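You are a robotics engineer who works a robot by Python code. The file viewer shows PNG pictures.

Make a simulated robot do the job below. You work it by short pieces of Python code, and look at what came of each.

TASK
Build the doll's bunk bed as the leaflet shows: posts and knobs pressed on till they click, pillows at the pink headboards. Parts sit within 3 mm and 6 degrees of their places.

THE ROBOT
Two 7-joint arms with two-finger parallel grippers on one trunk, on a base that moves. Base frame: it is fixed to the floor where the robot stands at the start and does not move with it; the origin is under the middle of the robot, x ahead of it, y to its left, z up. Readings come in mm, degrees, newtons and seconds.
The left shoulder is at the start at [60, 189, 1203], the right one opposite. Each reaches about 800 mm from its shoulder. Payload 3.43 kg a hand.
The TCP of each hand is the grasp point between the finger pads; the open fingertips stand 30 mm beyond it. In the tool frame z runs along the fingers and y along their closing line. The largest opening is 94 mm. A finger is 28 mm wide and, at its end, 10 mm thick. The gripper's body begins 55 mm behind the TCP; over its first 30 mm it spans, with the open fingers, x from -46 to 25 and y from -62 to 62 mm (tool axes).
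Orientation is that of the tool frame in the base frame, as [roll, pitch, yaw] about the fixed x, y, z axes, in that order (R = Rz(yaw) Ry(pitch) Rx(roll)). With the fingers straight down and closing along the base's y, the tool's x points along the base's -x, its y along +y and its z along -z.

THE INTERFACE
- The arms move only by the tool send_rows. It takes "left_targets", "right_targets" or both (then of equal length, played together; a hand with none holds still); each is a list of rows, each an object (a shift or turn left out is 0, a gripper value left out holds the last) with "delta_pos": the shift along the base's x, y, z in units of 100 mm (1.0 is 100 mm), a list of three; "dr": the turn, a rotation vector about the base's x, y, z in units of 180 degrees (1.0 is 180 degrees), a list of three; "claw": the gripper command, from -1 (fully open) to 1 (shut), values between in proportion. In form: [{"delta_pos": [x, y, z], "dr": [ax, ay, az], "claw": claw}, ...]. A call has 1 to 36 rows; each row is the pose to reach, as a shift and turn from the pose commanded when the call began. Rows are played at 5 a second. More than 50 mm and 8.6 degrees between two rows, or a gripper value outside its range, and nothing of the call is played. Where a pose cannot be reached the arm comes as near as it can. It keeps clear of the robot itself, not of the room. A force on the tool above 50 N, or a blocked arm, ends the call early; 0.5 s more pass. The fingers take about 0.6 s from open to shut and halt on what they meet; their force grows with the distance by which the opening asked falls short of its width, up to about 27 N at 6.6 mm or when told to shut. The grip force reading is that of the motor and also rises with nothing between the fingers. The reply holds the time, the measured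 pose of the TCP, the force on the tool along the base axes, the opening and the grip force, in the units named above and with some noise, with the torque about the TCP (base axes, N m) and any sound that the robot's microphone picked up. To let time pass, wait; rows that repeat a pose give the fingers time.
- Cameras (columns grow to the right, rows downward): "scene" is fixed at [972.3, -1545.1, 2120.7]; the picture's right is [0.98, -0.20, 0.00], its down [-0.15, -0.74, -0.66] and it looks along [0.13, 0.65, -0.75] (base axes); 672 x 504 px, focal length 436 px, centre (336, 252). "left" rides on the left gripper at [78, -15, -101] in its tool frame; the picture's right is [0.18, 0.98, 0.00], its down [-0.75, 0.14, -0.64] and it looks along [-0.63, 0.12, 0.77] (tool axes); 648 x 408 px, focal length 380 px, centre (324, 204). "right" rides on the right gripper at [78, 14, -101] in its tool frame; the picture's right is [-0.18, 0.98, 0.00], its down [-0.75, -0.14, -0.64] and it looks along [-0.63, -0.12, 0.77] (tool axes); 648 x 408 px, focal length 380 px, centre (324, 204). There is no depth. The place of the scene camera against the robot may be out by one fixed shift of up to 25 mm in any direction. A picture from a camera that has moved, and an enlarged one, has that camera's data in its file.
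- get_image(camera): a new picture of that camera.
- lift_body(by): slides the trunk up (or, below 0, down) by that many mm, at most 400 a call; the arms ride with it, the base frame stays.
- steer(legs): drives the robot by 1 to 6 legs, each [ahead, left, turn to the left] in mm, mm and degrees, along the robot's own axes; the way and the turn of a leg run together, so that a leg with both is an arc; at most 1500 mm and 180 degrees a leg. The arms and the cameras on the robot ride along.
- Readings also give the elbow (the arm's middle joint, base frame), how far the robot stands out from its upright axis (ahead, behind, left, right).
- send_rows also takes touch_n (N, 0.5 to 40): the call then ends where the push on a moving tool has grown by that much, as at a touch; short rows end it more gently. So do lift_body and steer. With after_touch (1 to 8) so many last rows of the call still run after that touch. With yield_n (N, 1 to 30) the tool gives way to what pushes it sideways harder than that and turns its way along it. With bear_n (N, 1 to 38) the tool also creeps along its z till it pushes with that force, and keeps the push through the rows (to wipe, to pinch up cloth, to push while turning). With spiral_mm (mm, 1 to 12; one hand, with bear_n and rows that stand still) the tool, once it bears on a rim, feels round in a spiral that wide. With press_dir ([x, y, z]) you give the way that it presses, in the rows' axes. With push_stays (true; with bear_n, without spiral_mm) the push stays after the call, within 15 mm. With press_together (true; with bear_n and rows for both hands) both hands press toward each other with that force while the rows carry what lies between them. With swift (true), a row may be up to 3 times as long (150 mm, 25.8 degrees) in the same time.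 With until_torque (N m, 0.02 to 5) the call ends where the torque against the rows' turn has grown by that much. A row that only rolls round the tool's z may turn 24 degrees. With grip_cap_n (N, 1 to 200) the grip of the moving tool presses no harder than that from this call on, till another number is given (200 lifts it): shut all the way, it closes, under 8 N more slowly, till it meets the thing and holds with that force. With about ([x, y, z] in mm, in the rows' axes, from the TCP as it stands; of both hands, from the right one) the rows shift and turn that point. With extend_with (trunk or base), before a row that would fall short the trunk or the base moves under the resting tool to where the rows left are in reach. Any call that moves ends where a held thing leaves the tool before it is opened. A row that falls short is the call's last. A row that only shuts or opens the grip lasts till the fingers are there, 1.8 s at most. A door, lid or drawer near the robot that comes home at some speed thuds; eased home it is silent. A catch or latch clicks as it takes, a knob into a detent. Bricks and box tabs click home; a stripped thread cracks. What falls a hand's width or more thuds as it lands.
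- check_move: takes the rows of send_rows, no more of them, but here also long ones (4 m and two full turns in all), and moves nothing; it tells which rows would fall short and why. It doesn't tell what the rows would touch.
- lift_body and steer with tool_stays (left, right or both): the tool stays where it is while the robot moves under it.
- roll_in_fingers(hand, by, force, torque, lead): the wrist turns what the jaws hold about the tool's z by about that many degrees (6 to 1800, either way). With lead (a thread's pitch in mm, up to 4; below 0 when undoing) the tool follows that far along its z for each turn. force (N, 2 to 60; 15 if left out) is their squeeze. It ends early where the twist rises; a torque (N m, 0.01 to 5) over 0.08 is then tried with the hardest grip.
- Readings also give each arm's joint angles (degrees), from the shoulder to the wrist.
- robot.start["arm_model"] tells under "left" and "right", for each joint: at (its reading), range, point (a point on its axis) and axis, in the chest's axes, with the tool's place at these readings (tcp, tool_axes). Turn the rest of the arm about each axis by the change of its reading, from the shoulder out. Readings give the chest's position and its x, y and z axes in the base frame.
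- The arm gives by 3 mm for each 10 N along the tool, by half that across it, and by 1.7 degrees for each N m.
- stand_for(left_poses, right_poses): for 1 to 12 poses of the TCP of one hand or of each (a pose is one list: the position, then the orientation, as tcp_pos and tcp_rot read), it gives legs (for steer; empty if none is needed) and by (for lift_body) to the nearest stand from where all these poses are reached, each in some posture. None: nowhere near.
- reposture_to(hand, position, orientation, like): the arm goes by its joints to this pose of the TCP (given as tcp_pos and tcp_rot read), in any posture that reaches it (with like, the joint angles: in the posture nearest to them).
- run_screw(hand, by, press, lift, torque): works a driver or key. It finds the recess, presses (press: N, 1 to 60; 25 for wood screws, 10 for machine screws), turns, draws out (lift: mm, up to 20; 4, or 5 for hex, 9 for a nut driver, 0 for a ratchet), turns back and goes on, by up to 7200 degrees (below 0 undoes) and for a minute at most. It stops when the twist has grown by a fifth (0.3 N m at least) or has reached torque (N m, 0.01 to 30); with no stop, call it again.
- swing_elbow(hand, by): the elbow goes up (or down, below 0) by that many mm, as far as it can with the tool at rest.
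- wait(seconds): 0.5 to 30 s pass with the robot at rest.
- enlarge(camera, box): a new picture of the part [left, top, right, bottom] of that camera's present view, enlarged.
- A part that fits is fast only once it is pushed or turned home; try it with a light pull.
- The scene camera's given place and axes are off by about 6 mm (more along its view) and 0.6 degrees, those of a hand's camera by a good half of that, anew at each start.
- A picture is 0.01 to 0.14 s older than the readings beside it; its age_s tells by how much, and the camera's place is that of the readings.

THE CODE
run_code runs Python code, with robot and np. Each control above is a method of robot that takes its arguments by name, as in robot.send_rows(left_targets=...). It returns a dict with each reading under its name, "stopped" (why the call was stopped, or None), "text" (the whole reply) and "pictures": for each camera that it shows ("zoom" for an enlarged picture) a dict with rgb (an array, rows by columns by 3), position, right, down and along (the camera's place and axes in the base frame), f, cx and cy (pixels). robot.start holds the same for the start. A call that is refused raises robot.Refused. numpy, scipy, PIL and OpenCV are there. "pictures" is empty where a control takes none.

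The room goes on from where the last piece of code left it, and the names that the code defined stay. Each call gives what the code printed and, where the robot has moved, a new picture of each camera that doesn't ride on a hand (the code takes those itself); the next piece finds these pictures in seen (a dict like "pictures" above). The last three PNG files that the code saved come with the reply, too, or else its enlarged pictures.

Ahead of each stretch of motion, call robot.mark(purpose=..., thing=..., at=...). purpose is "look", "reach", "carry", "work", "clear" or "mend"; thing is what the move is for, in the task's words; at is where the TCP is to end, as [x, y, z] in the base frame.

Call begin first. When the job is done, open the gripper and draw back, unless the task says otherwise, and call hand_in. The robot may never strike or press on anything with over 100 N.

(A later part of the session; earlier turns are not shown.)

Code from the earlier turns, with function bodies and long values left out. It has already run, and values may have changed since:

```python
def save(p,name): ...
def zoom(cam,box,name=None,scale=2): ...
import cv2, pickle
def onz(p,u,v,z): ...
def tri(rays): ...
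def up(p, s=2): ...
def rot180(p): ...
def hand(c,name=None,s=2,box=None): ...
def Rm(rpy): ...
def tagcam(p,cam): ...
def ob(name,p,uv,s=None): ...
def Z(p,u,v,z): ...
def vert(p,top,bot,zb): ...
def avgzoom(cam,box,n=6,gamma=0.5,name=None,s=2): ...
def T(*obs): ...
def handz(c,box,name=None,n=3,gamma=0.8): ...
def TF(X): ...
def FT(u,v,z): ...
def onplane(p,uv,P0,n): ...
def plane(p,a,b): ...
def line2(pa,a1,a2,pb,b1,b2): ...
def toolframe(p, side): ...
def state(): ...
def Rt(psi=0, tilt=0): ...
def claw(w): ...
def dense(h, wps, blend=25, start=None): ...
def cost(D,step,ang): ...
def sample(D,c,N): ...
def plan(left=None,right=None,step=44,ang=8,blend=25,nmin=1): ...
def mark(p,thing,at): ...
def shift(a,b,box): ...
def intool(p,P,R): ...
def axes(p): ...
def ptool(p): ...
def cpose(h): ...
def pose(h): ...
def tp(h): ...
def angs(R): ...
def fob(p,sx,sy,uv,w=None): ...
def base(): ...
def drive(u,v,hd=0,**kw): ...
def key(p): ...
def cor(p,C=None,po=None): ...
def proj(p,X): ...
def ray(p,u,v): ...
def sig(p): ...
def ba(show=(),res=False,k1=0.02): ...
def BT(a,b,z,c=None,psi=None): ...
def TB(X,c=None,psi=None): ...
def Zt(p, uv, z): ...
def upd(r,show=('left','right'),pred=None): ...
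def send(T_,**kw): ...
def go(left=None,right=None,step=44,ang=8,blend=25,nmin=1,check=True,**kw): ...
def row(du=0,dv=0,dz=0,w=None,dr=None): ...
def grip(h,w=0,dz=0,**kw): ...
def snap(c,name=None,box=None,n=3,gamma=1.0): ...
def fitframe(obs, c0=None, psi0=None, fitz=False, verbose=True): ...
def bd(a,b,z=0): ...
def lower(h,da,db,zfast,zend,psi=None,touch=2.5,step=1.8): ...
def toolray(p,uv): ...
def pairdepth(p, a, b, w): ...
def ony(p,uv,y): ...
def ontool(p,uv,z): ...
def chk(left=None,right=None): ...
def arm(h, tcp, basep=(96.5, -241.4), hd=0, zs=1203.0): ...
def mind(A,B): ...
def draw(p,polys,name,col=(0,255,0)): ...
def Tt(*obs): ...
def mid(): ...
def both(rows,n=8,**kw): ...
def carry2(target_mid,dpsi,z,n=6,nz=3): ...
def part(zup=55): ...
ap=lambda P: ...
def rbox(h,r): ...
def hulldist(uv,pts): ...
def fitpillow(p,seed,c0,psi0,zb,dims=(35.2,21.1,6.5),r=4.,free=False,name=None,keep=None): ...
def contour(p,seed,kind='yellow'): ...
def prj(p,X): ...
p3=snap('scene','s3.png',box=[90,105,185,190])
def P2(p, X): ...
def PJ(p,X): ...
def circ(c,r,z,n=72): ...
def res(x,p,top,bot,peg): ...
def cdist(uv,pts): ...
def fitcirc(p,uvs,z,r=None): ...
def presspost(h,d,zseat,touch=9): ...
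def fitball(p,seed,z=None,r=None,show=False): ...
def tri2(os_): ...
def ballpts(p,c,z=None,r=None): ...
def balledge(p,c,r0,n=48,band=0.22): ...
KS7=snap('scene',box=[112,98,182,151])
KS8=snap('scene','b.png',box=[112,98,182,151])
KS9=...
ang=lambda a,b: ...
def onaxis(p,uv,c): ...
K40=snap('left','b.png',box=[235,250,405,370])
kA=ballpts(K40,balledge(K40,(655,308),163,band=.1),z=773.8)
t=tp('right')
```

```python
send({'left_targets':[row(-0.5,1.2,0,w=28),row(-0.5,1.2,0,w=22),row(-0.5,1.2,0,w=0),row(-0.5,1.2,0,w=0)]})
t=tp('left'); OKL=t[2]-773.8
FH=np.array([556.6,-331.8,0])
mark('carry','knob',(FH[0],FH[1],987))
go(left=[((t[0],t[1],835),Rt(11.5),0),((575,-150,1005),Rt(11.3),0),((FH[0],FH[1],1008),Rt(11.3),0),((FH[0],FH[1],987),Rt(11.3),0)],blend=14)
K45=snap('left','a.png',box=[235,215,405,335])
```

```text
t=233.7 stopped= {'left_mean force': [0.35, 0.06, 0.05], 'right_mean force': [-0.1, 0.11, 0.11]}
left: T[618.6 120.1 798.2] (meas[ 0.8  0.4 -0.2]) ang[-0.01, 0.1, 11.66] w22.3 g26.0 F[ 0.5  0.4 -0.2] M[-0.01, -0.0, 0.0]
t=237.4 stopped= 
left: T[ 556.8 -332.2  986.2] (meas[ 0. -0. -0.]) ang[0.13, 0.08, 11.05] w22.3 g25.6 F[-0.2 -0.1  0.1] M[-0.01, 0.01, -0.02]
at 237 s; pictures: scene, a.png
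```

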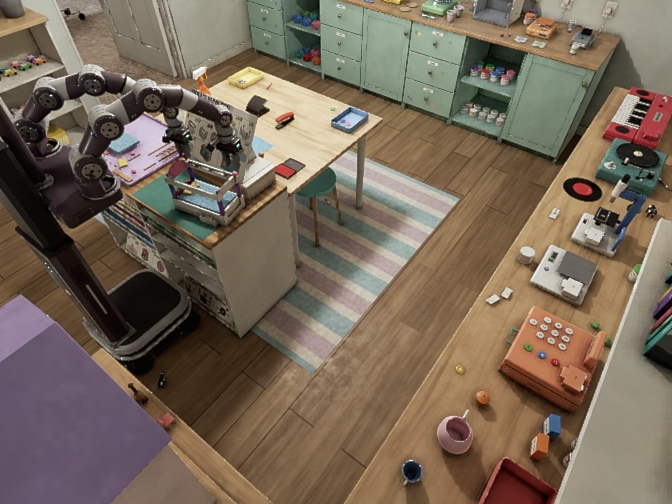

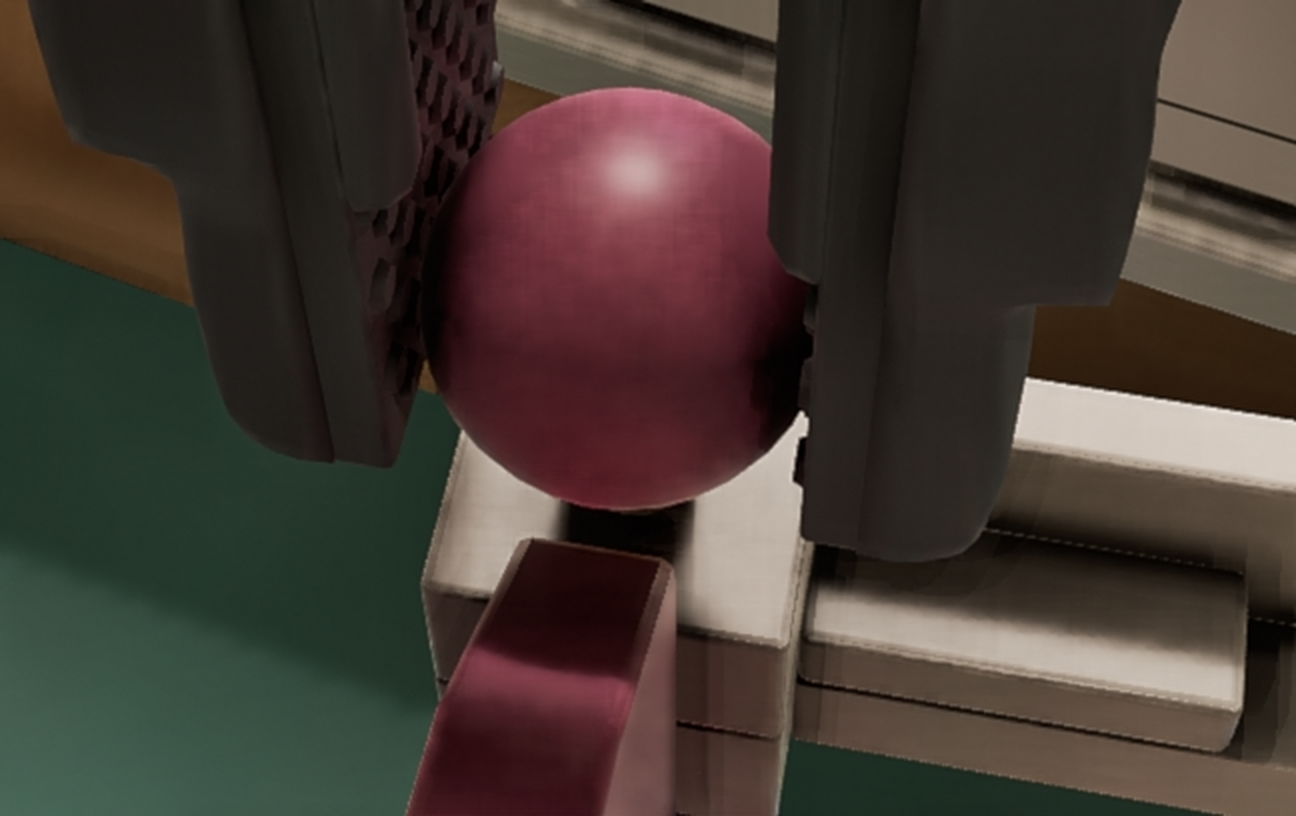

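```python
KPL=[(632,87),(540,107),(470,168),(428,250),(436,388),(490,462),(560,501),(630,511),(710,492),(775,440),(765,138)]
kb=ballpts(K45,KPL,z=tp('left')[2]-OKL); print('knob',kb[:3],tp('left'),ballpts(K45,KPL,r=11.78)[0])
for z_ in (934,935.5,937):
    a_,b_=Zt(K45,(420,586),z_),Zt(K45,(790,646),z_); c_=(a_+b_)/2+bd(11.75,0)
    print(z_,'side',np.linalg.norm(a_-b_),c_,c_[:2]-kb[0][:2])
```

```text
knob (array([ 553.6, -332.7,  961.8]), np.float64(12.050726196389729), np.float64(1.1739773996512644)) [ 556.8 -332.2  986.2] [ 552.  -333.4  964.7]
934 side 24.21635789264468 [ 558.3 -331.1  934. ] [4.7 1.6]
935.5 side 23.982674473440426 [ 557.7 -331.4  935.5] [4.1 1.3]
937 side 23.74899105423615 [ 557.1 -331.7  937. ] [3.5 1. ]
at 237 s; pictures: none, as the robot has not moved
```

```python
mark('work','knob',(560.5,-331,967.5))
r=presspost('left',(3.9,1.2),968.0)
K46=snap('left','a.png',box=[235,215,405,335])
```

```text
t=240.4 stopped=stopped in row 12 (left hand): the force on the tool changed by as much as was asked; the commanded pose now l {'heard': 'snap'}
left: T[ 561.1 -330.5  968.1] (meas[0. 0. 0.]) ang[-0.46, 0.18, 11.21] w22.3 g25.4 F[-0.4 -4.1  0.4] M[-0.13, -0.01, 0.03]
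heard snap
at 240 s; pictures: scene, a.png
```

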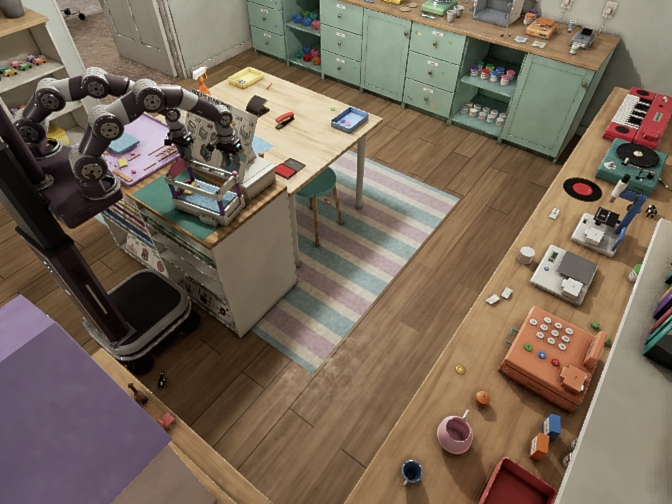

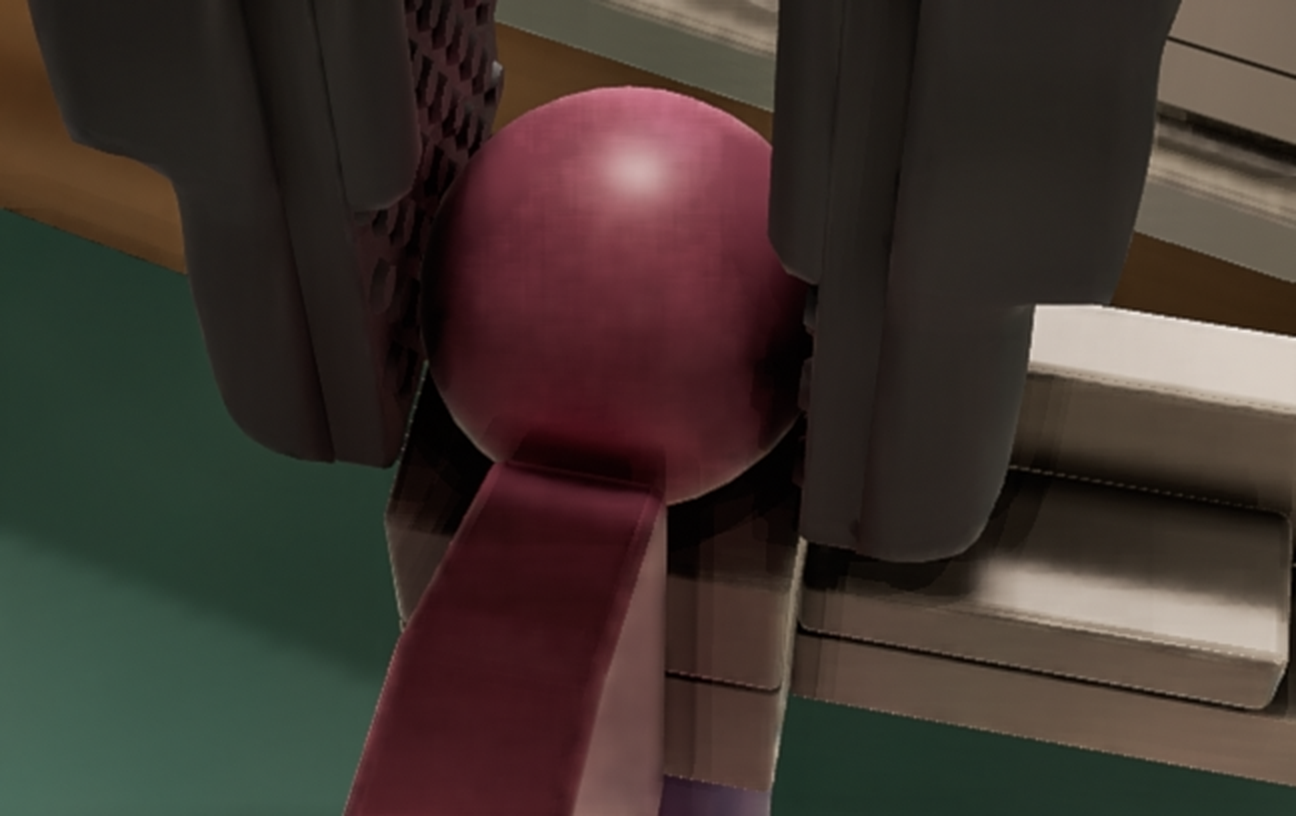

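```python
def pull(h,ref,box,extra=1.8):
    f0=LOGF[h] if False else None
    r=send({h+'_targets':[row(dz=extra*.6),row(dz=extra),row(dz=extra),row(dz=extra)]})
    p=snap(h,'a.png',box=box)
    return r,p
r,K47=pull('left',K46,[235,215,405,335],2.0)
g=lambda p:cv2.cvtColor(p['rgb'],cv2.COLOR_RGB2GRAY).astype(np.float32)
print('block shift px',cv2.phaseCorrelate(g(K46)[560:800,660:1290],g(K47)[560:800,660:1290]))
```

```text
t=241.3 stopped= {'left_mean force': [2.42, -1.99, -1.68], 'right_mean force': [-0.17, 0.01, 0.14]}
left: T[ 561.4 -330.9  969.8] (meas[ 0.2 -0.3 -0.2]) ang[0.06, -0.01, 11.3] w22.3 g25.0 F[ 0.5 -2.9 -0.8] M[-0.13, -0.05, 0.04]
block shift px ((1.6724402736563775, 0.09527127041310735), 0.7266589271028837)
at 241 s; pictures: scene, a.png
```

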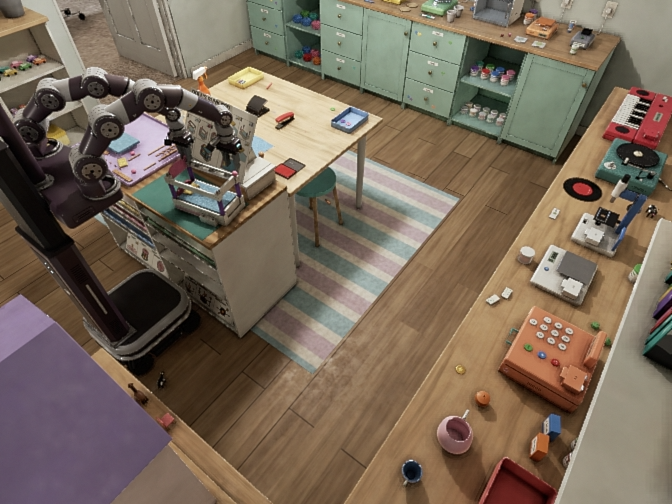

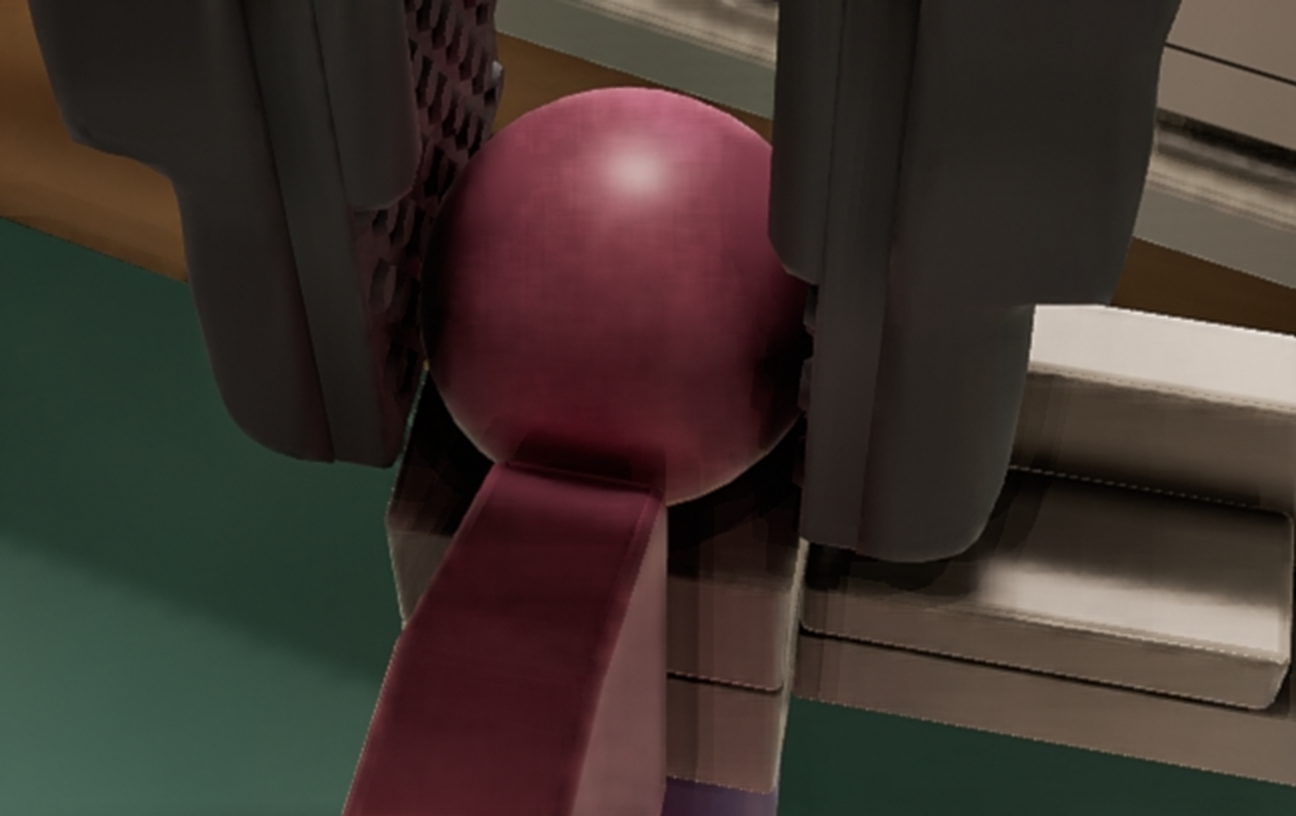

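```python
mark('clear','knob',(561,-331,1010))
send({'left_targets':[row(dz=-2.0),row(dz=-2.0,w=34)]})
t=tp('left')
mark('reach','knob',(550,136,845))
go(left=[((t[0],t[1],1008),Rt(11.3),36),((556,-230,1005),Rt(22),36),((550,136,868),Rt(75),36),((550,136,840),Rt(75),36)],blend=14)
K48=snap('left','a.png',box=[215,240,425,380])
```

```text
t=242.0 stopped= 
left: T[ 561.2 -330.7  968.4] (meas[-0.2  0.1  0.7]) ang[0.11, 0.05, 11.33] w34.2 g0.0 F[-0.3 -0.  -0.2] M[-0.02, 0.04, 0.01]
t=245.8 stopped= 
left: T[549.1 136.5 842. ] (meas[-0.   0.   0.1]) ang[-0.12, -0.05, 74.58] w36.4 g0.0 F[-0.5 -0.6 -0.4] M[0.0, -0.01, 0.02]
at 246 s; pictures: scene, a.png
```

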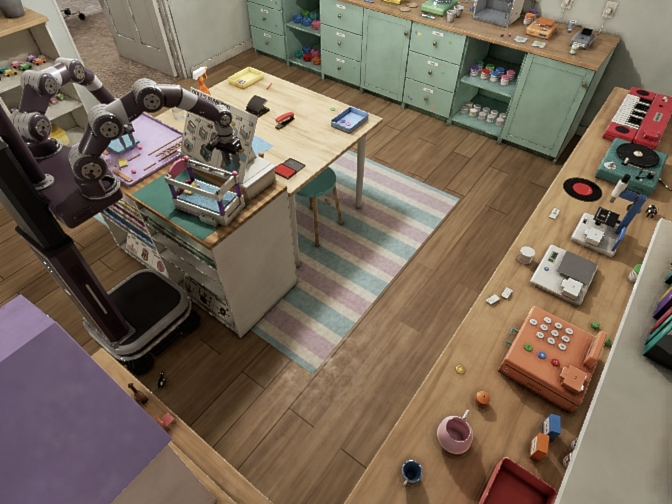

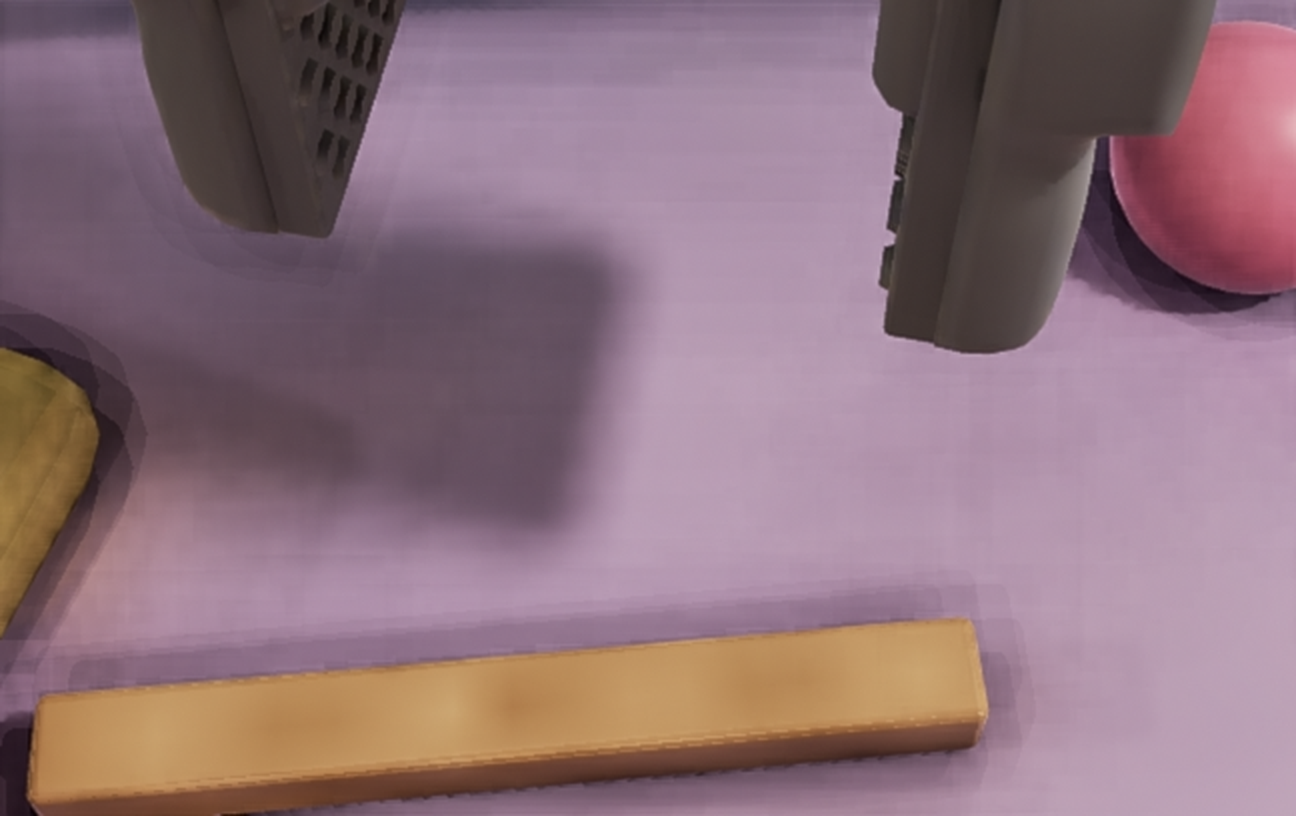

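```python
K49=snap('left','a.png'); KS13=snap('scene','b.png',box=[95,115,185,183])
save(K40,'c.png')
```

```text
at 246 s; pictures: a.png, b.png, c.png
```

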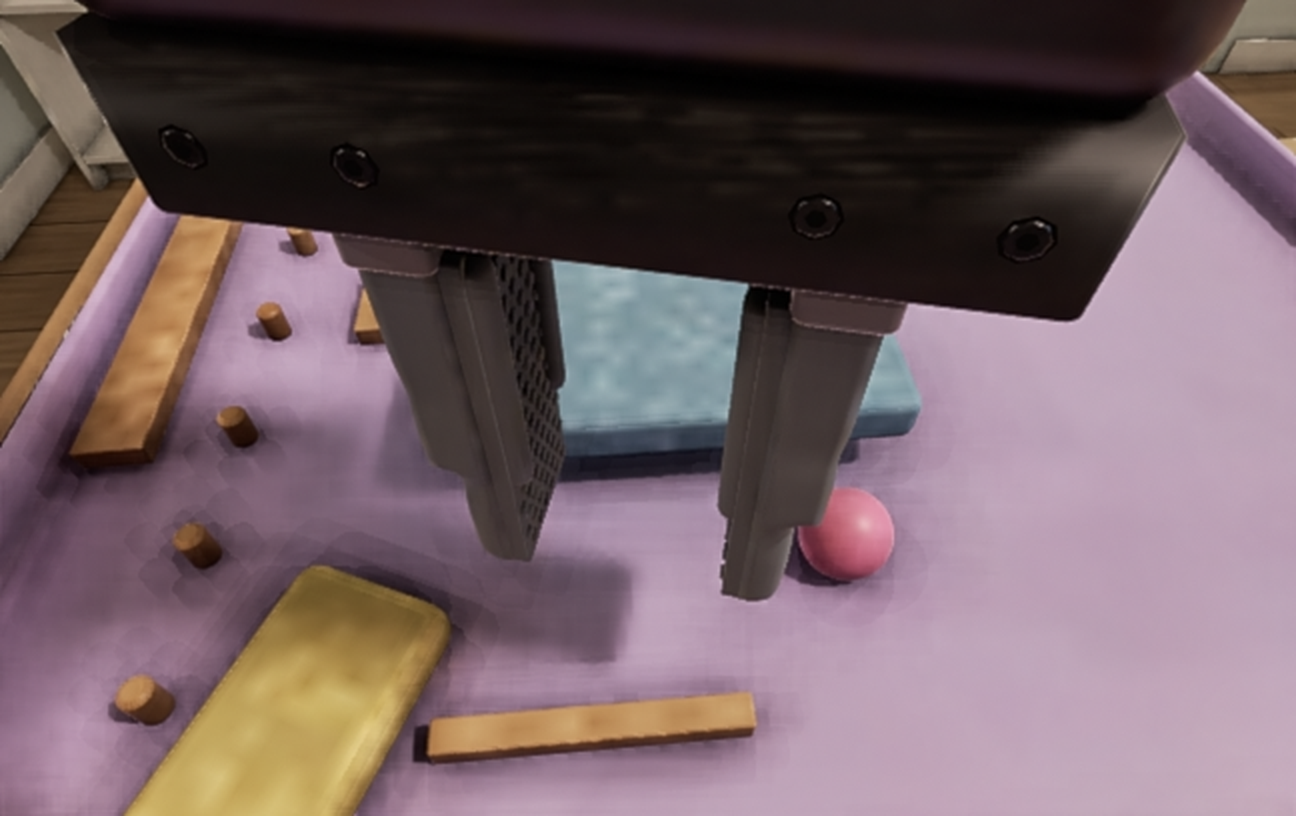

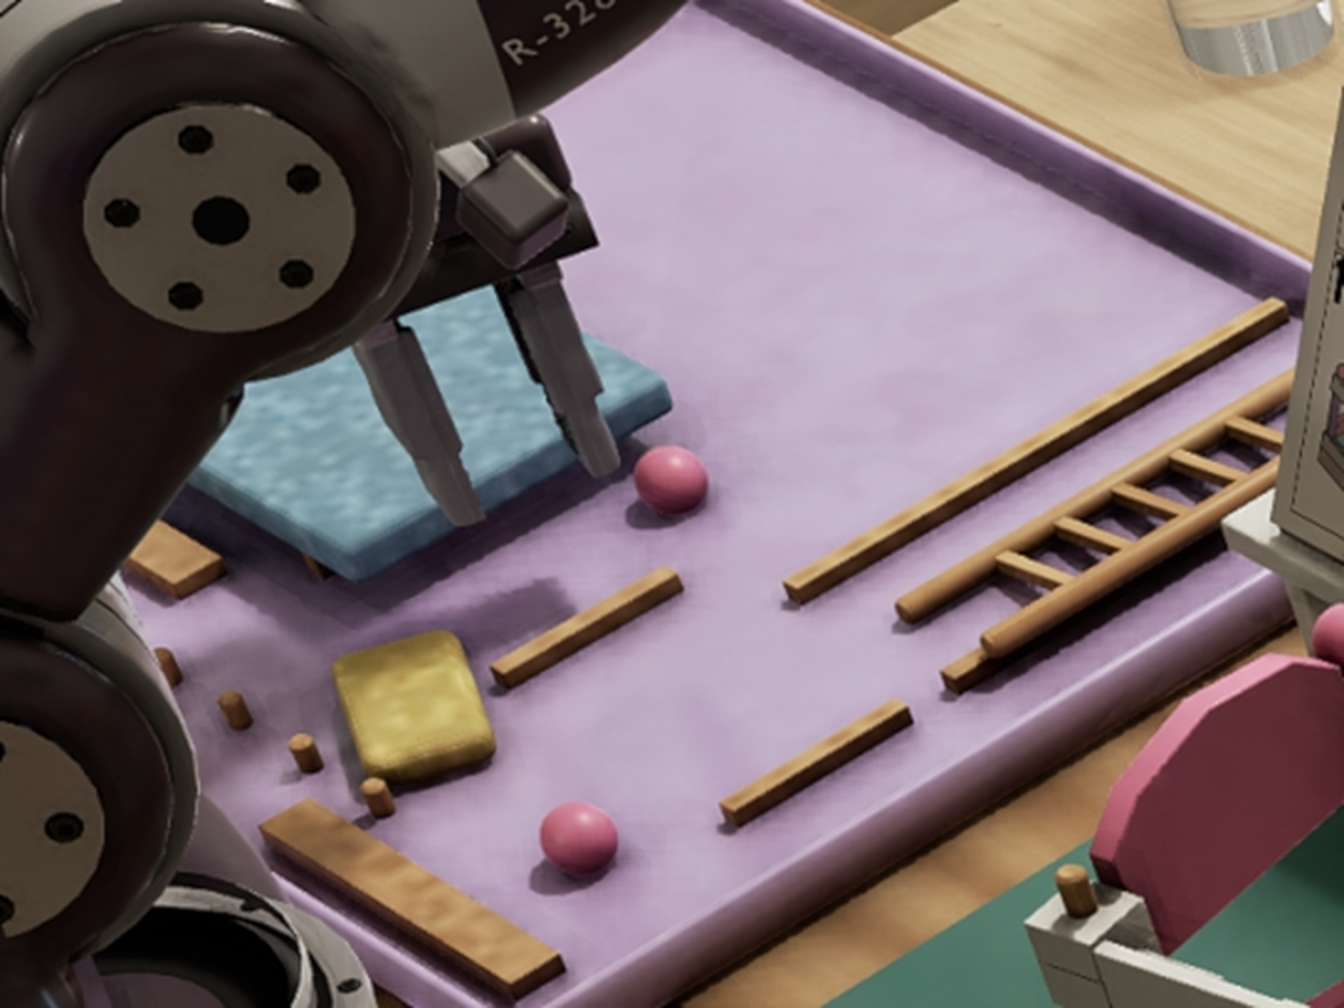

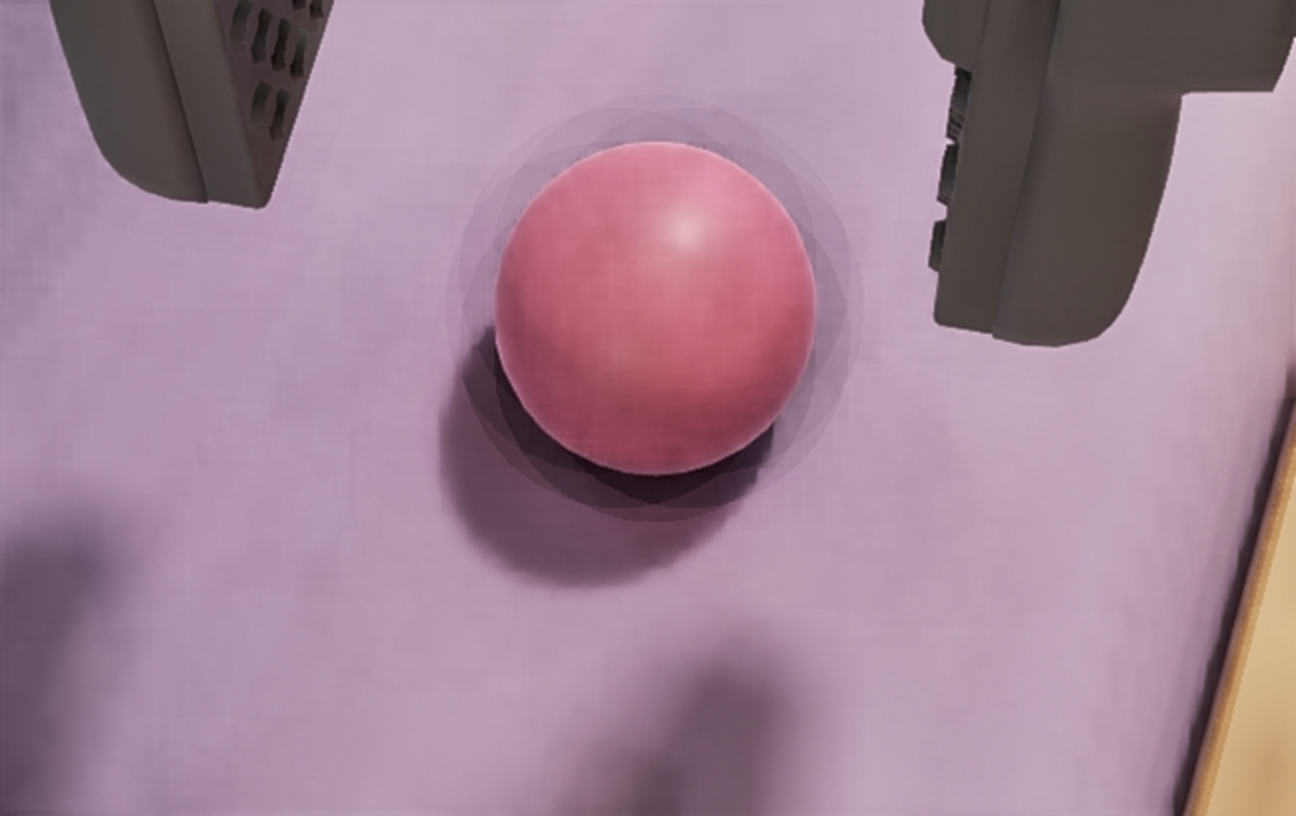

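```python
K49z=snap('left','a.png',box=[375,232,475,302]); KS14=snap('scene','b.png',box=[131,141,149,154.5])
a_=ballpts(K49z,balledge(K49z,(0,0),1)) if False else None
for nm,pp in (('KS7',KS7),('KS8',KS8),('KS9',KS9)): print(nm,PJ(pp,(548,135,773.8)).round(0),PJ(pp,(603,150,773.8)).round(0))
save(KS7,'c.png')
```

```text
KS7 [[ 396. 1060.]] [[532. 943.]]
KS8 [[ 396. 1060.]] [[532. 943.]]
KS9 [[-270.  167.]] [[-182.   92.]]
at 246 s; pictures: a.png, b.png, c.png
```

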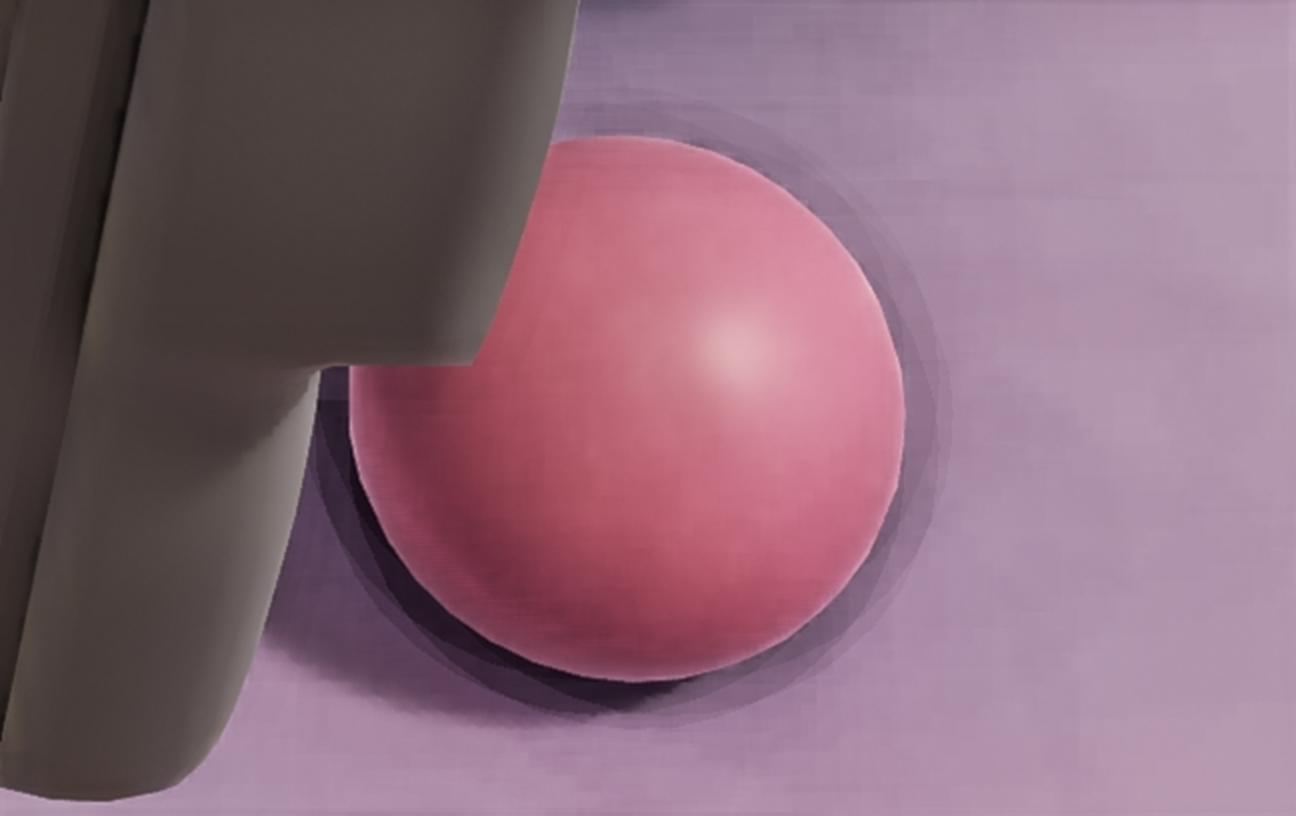

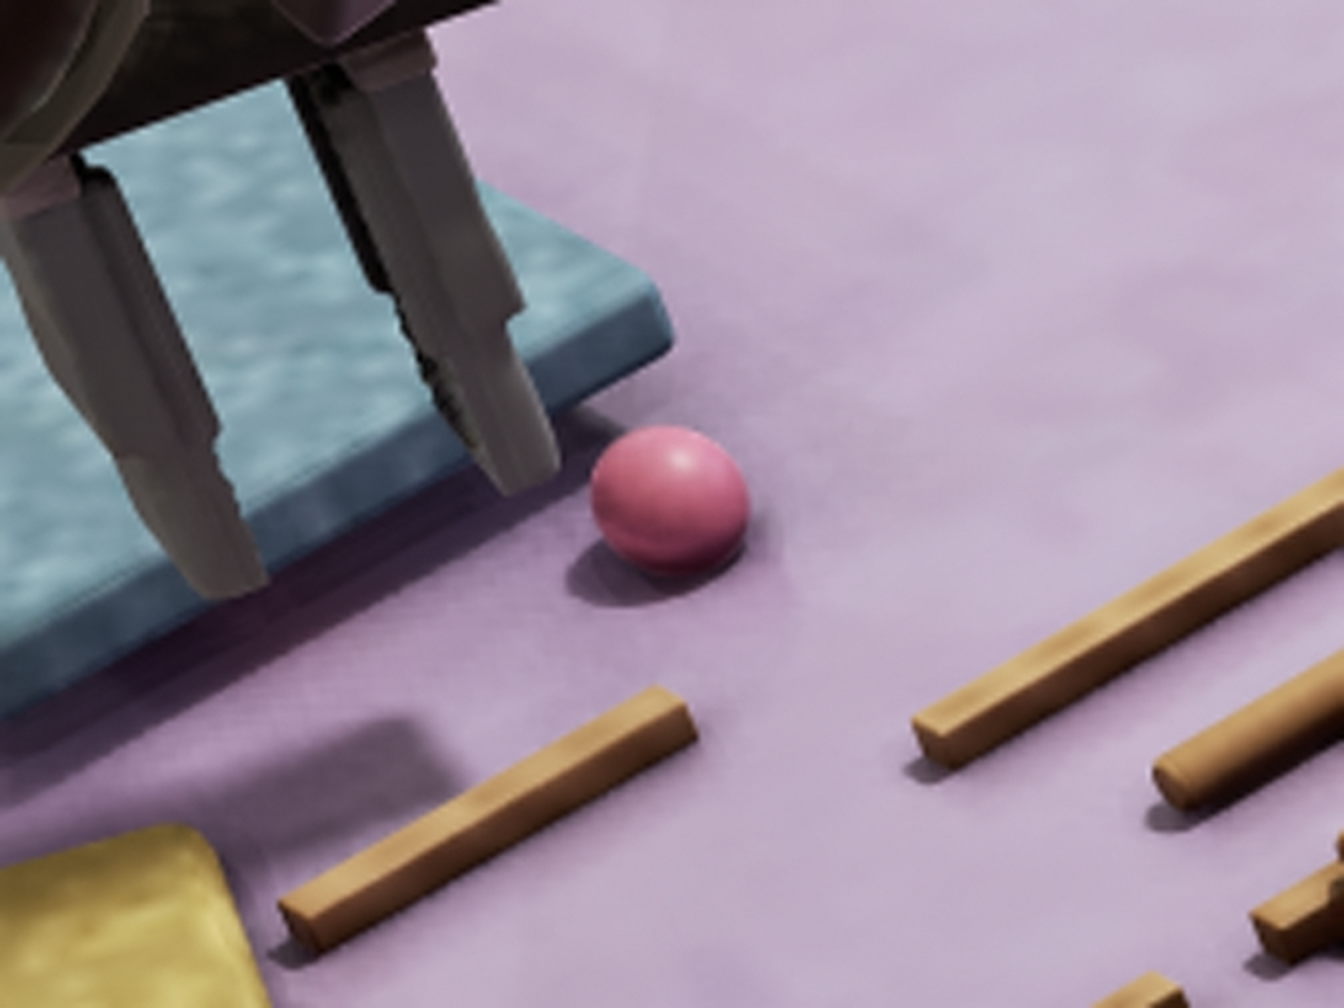

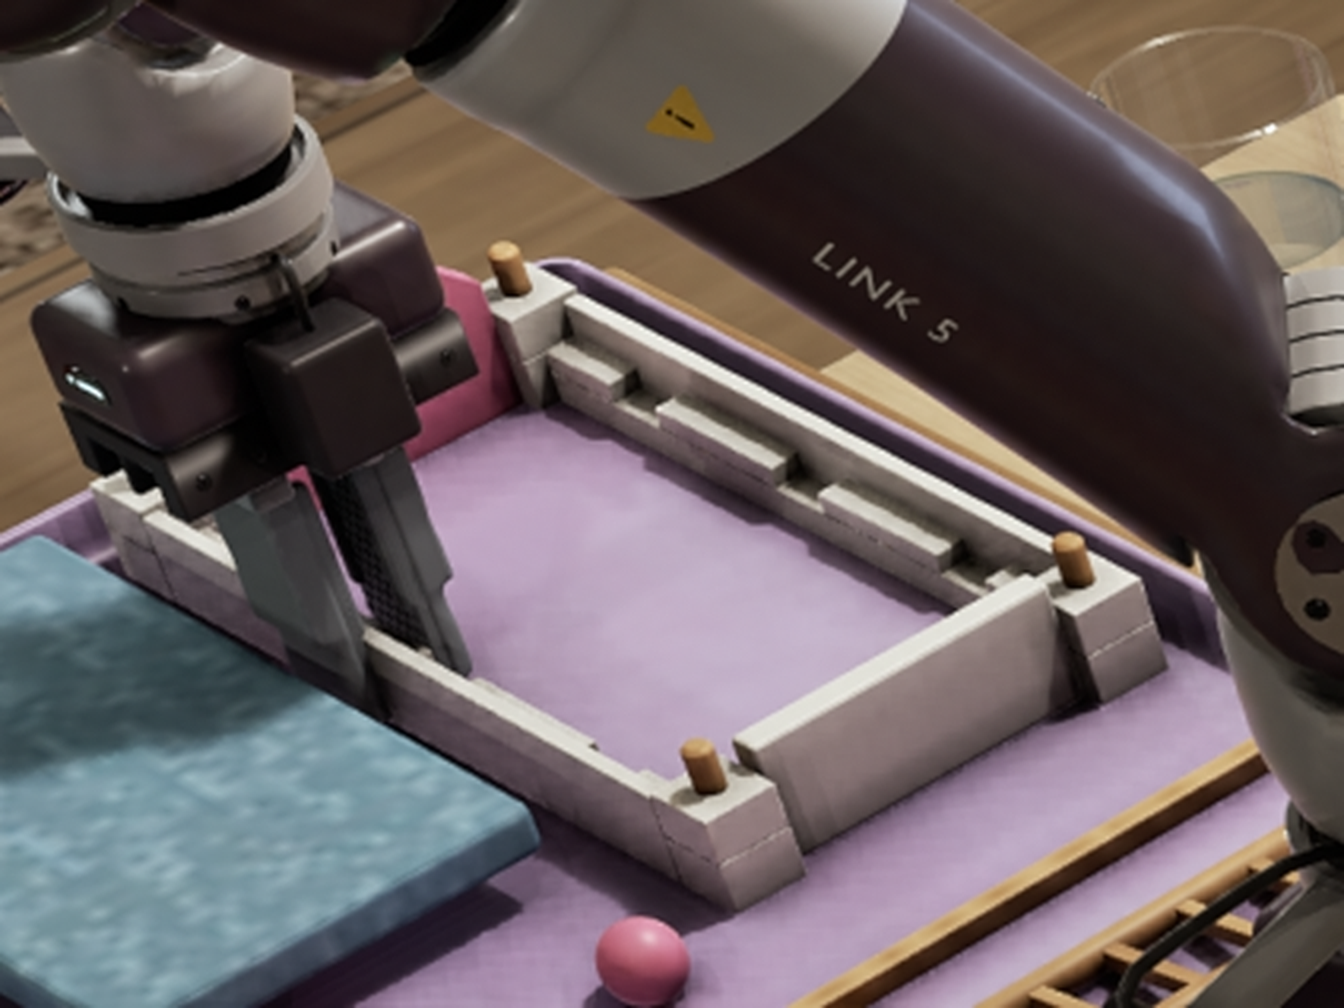

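```python
KB=[(620,135),(700,148),(770,180),(850,250),(895,335),(905,415),(885,510),(830,598),(750,657),(640,681),(540,665),(440,603),(380,520),(350,420)]
a_=ballpts(K49z,KB,z=773.8); print(a_[:3],ballpts(K49z,KB,r=11.77)[0])
b_=fitball(KS14,(670,500),z=773.8); print(b_[:3])
print(tri2([a_,b_]))
print('A for comparison',tri2([kA,fitball(p3,(766,515),z=773.8)]))
print('mattress corner',Zt(K49,(918,402),792),Zt(K49,(570,431),792),Zt(K49,(860,410),792))
```

```text
(array([604.3, 151.3, 773.8]), np.float64(11.974928073812874), np.float64(0.532659949222334)) [603.3 149.6 776.7]
(array([604.2, 149.3, 773.8]), np.float64(11.646032124752635), np.float64(0.9747804154961157))
[605.4 152.4 771.7]
A for comparison [616.7 120.  771.9]
mattress corner [627.4 178.9 792. ] [534.7 176.6 792. ] [611.2 177.4 792. ]
at 246 s; pictures: none, as the robot has not moved
```

```python
mark('reach','knob',(604,151,798))
go(left=[((604.2,151.5,828),Rt(87),36),((604.2,151.5,798),Rt(87),36)],step=18,blend=7)
K50=snap('left','a.png',box=[220,200,420,340])
```

```text
t=247.6 stopped= 
left: T[604.5 151.5 796.8] (meas[ 0.2  0.  -0.7]) ang[0.43, -0.03, 87.08] w36.4 g0.3 F[-0.7  1.  -0.3] M[-0.02, 0.01, 0.02]
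at 248 s; pictures: scene, a.png
```

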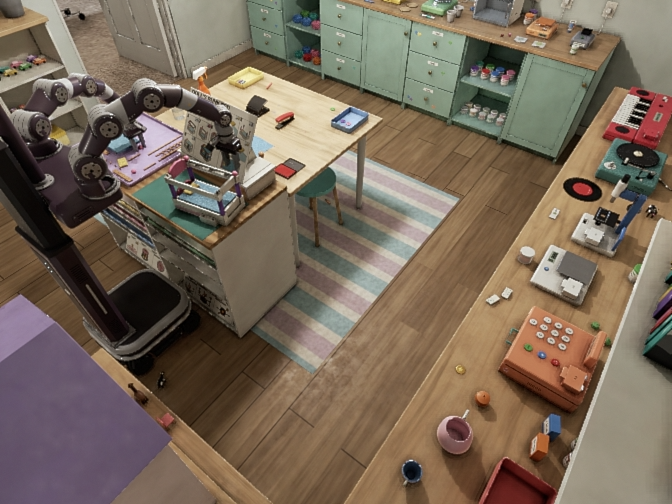

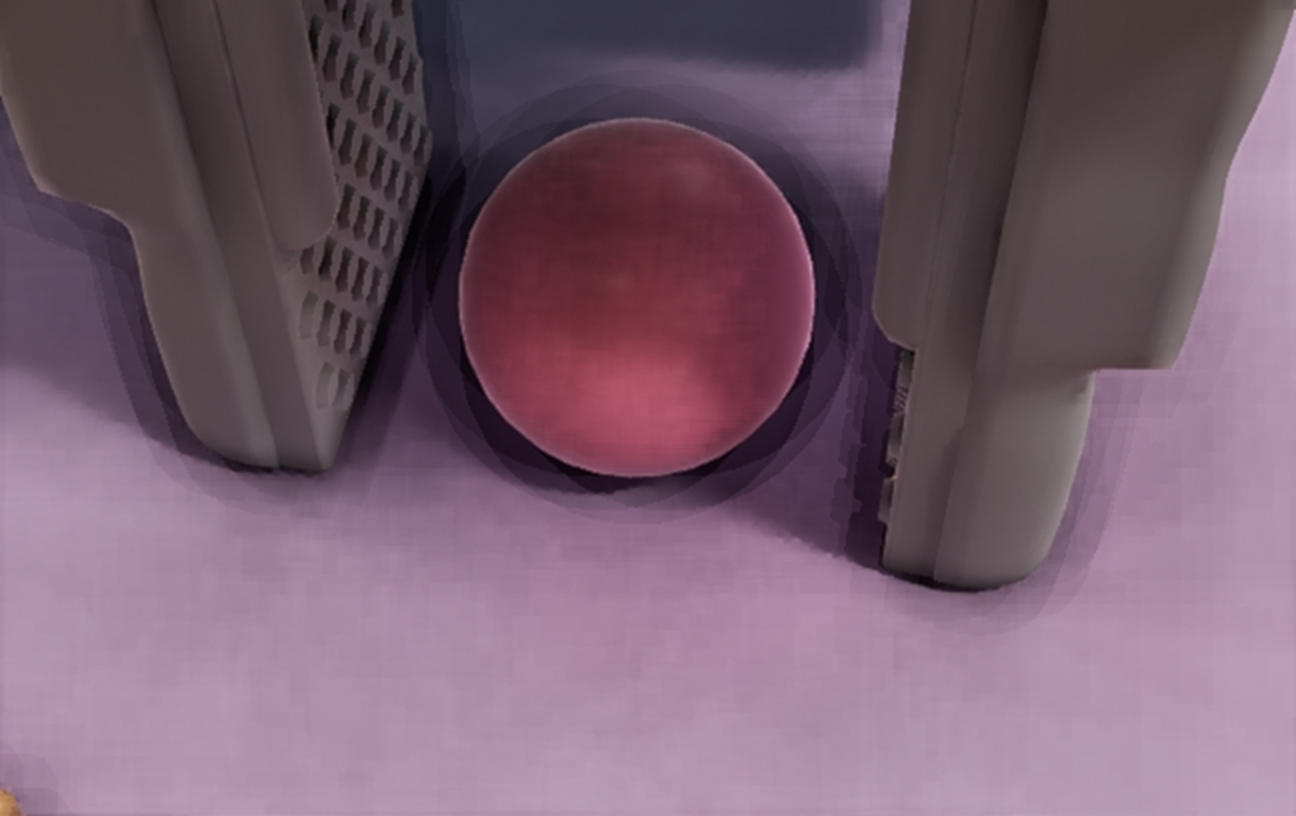

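```python
send({'left_targets':[row(0,0,1.2,w=28),row(0,0,1.2,w=22),row(0,0,1.2,w=0),row(0,0,1.2,w=0)]})
t=tp('left'); OKL=t[2]-773.8
NH=np.array([435.0,-356.3,0])
mark('carry','knob',(NH[0],NH[1],987))
go(left=[((t[0],t[1]-2,838),Rt(87),0),((470,-200,1003),Rt(25),0),((NH[0],NH[1],1005),Rt(11.3),0),((NH[0],NH[1],986),Rt(11.3),0)],blend=14)
K51=snap('left','a.png',box=[235,215,405,335])
```

```text
t=248.6 stopped= {'left_mean force': [0.01, 0.15, 0.01], 'right_mean force': [-0.07, -0.19, -0.08]}
left: T[604.1 151.4 797.6] (meas[-0.4 -0.1 -0.4]) ang[0.15, -0.34, 87.15] w22.6 g26.9 F[-0.2 -0.1 -0.5] M[-0.03, -0.01, -0.02]
t=252.9 stopped= 
left: T[ 439.5 -356.9  983.8] (meas[ 0.1 -0.  -0.1]) ang[-0.11, 0.36, 11.46] w22.6 g27.1 F[-0.4  0.5  0.1] M[0.01, 0.01, -0.02]
at 253 s; pictures: scene, a.png
```

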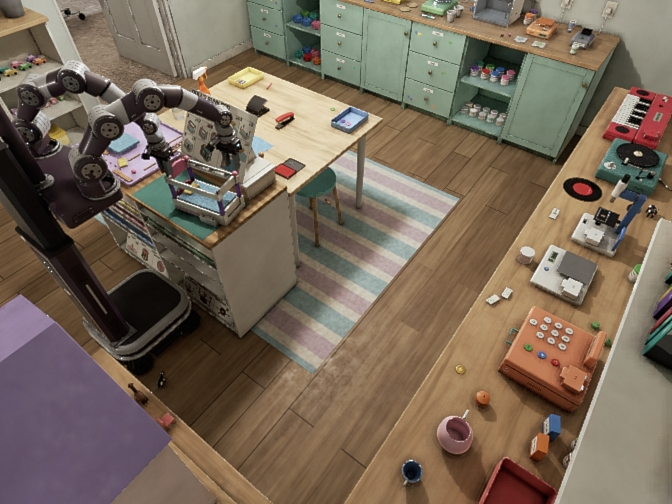

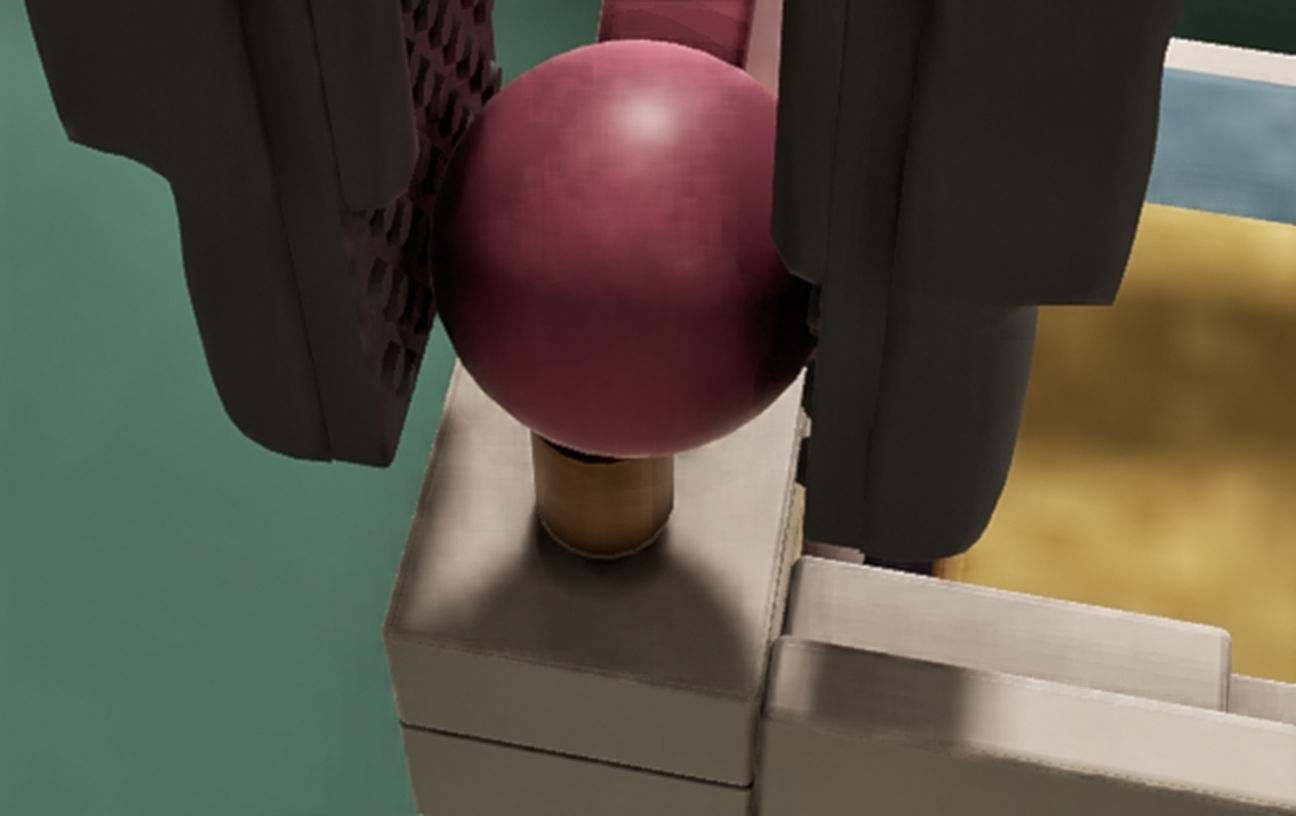

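```python
KPL=[(640,40),(560,57),(490,103),(432,240),(445,325),(480,388),(545,437),(640,459),(720,440),(785,392),(770,90)]
kb=ballpts(K51,KPL,z=tp('left')[2]-OKL); print('knob',kb[:3],tp('left'))
for z_ in (934,935.5,937):
    a_,b_=Zt(K51,(383,632),z_),Zt(K51,(757,699),z_); c_=(a_+b_)/2+bd(11.75,0)
    pb=fitcirc(K51,[(537,500),(555,540),(602,558),(650,543),(674,503)],z_,4.45)
    print(z_,'side',np.linalg.norm(a_-b_),c_,c_[:2]-kb[0][:2],pb[:2]-kb[0][:2])
```

```text
knob (array([ 439.1, -356.8,  960. ]), np.float64(12.009483756267457), np.float64(0.9288913548198091)) [ 439.5 -356.9  983.8]
934 side 23.88776279783265 [ 435.9 -355.8  934. ] [-3.2  1.1] [-3.1  1.2]
935.5 side 23.65429111136565 [ 435.3 -356.1  935.5] [-3.8  0.8] [-3.8  0.9]
937 side 23.42081942489878 [ 434.8 -356.4  937. ] [-4.4  0.5] [-4.4  0.5]
at 253 s; pictures: none, as the robot has not moved
```

```python
mark('work','knob',(436,-356,966))
r=presspost('left',(-3.8,1.0),966.0)
K52=snap('left','a.png',box=[235,215,405,335])
```

```text
t=256.0 stopped=stopped in row 12 (left hand): the force on the tool changed by as much as was asked; the commanded pose now l {'heard': 'snap'}
left: T[ 433.8 -355.6  967.5] (meas[-0.   0.1  0. ]) ang[-0.27, 0.15, 11.45] w22.6 g26.7 F[ 3.8 -0.   0.4] M[0.01, -0.06, 0.02]
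heard snap
at 256 s; pictures: scene, a.png
```

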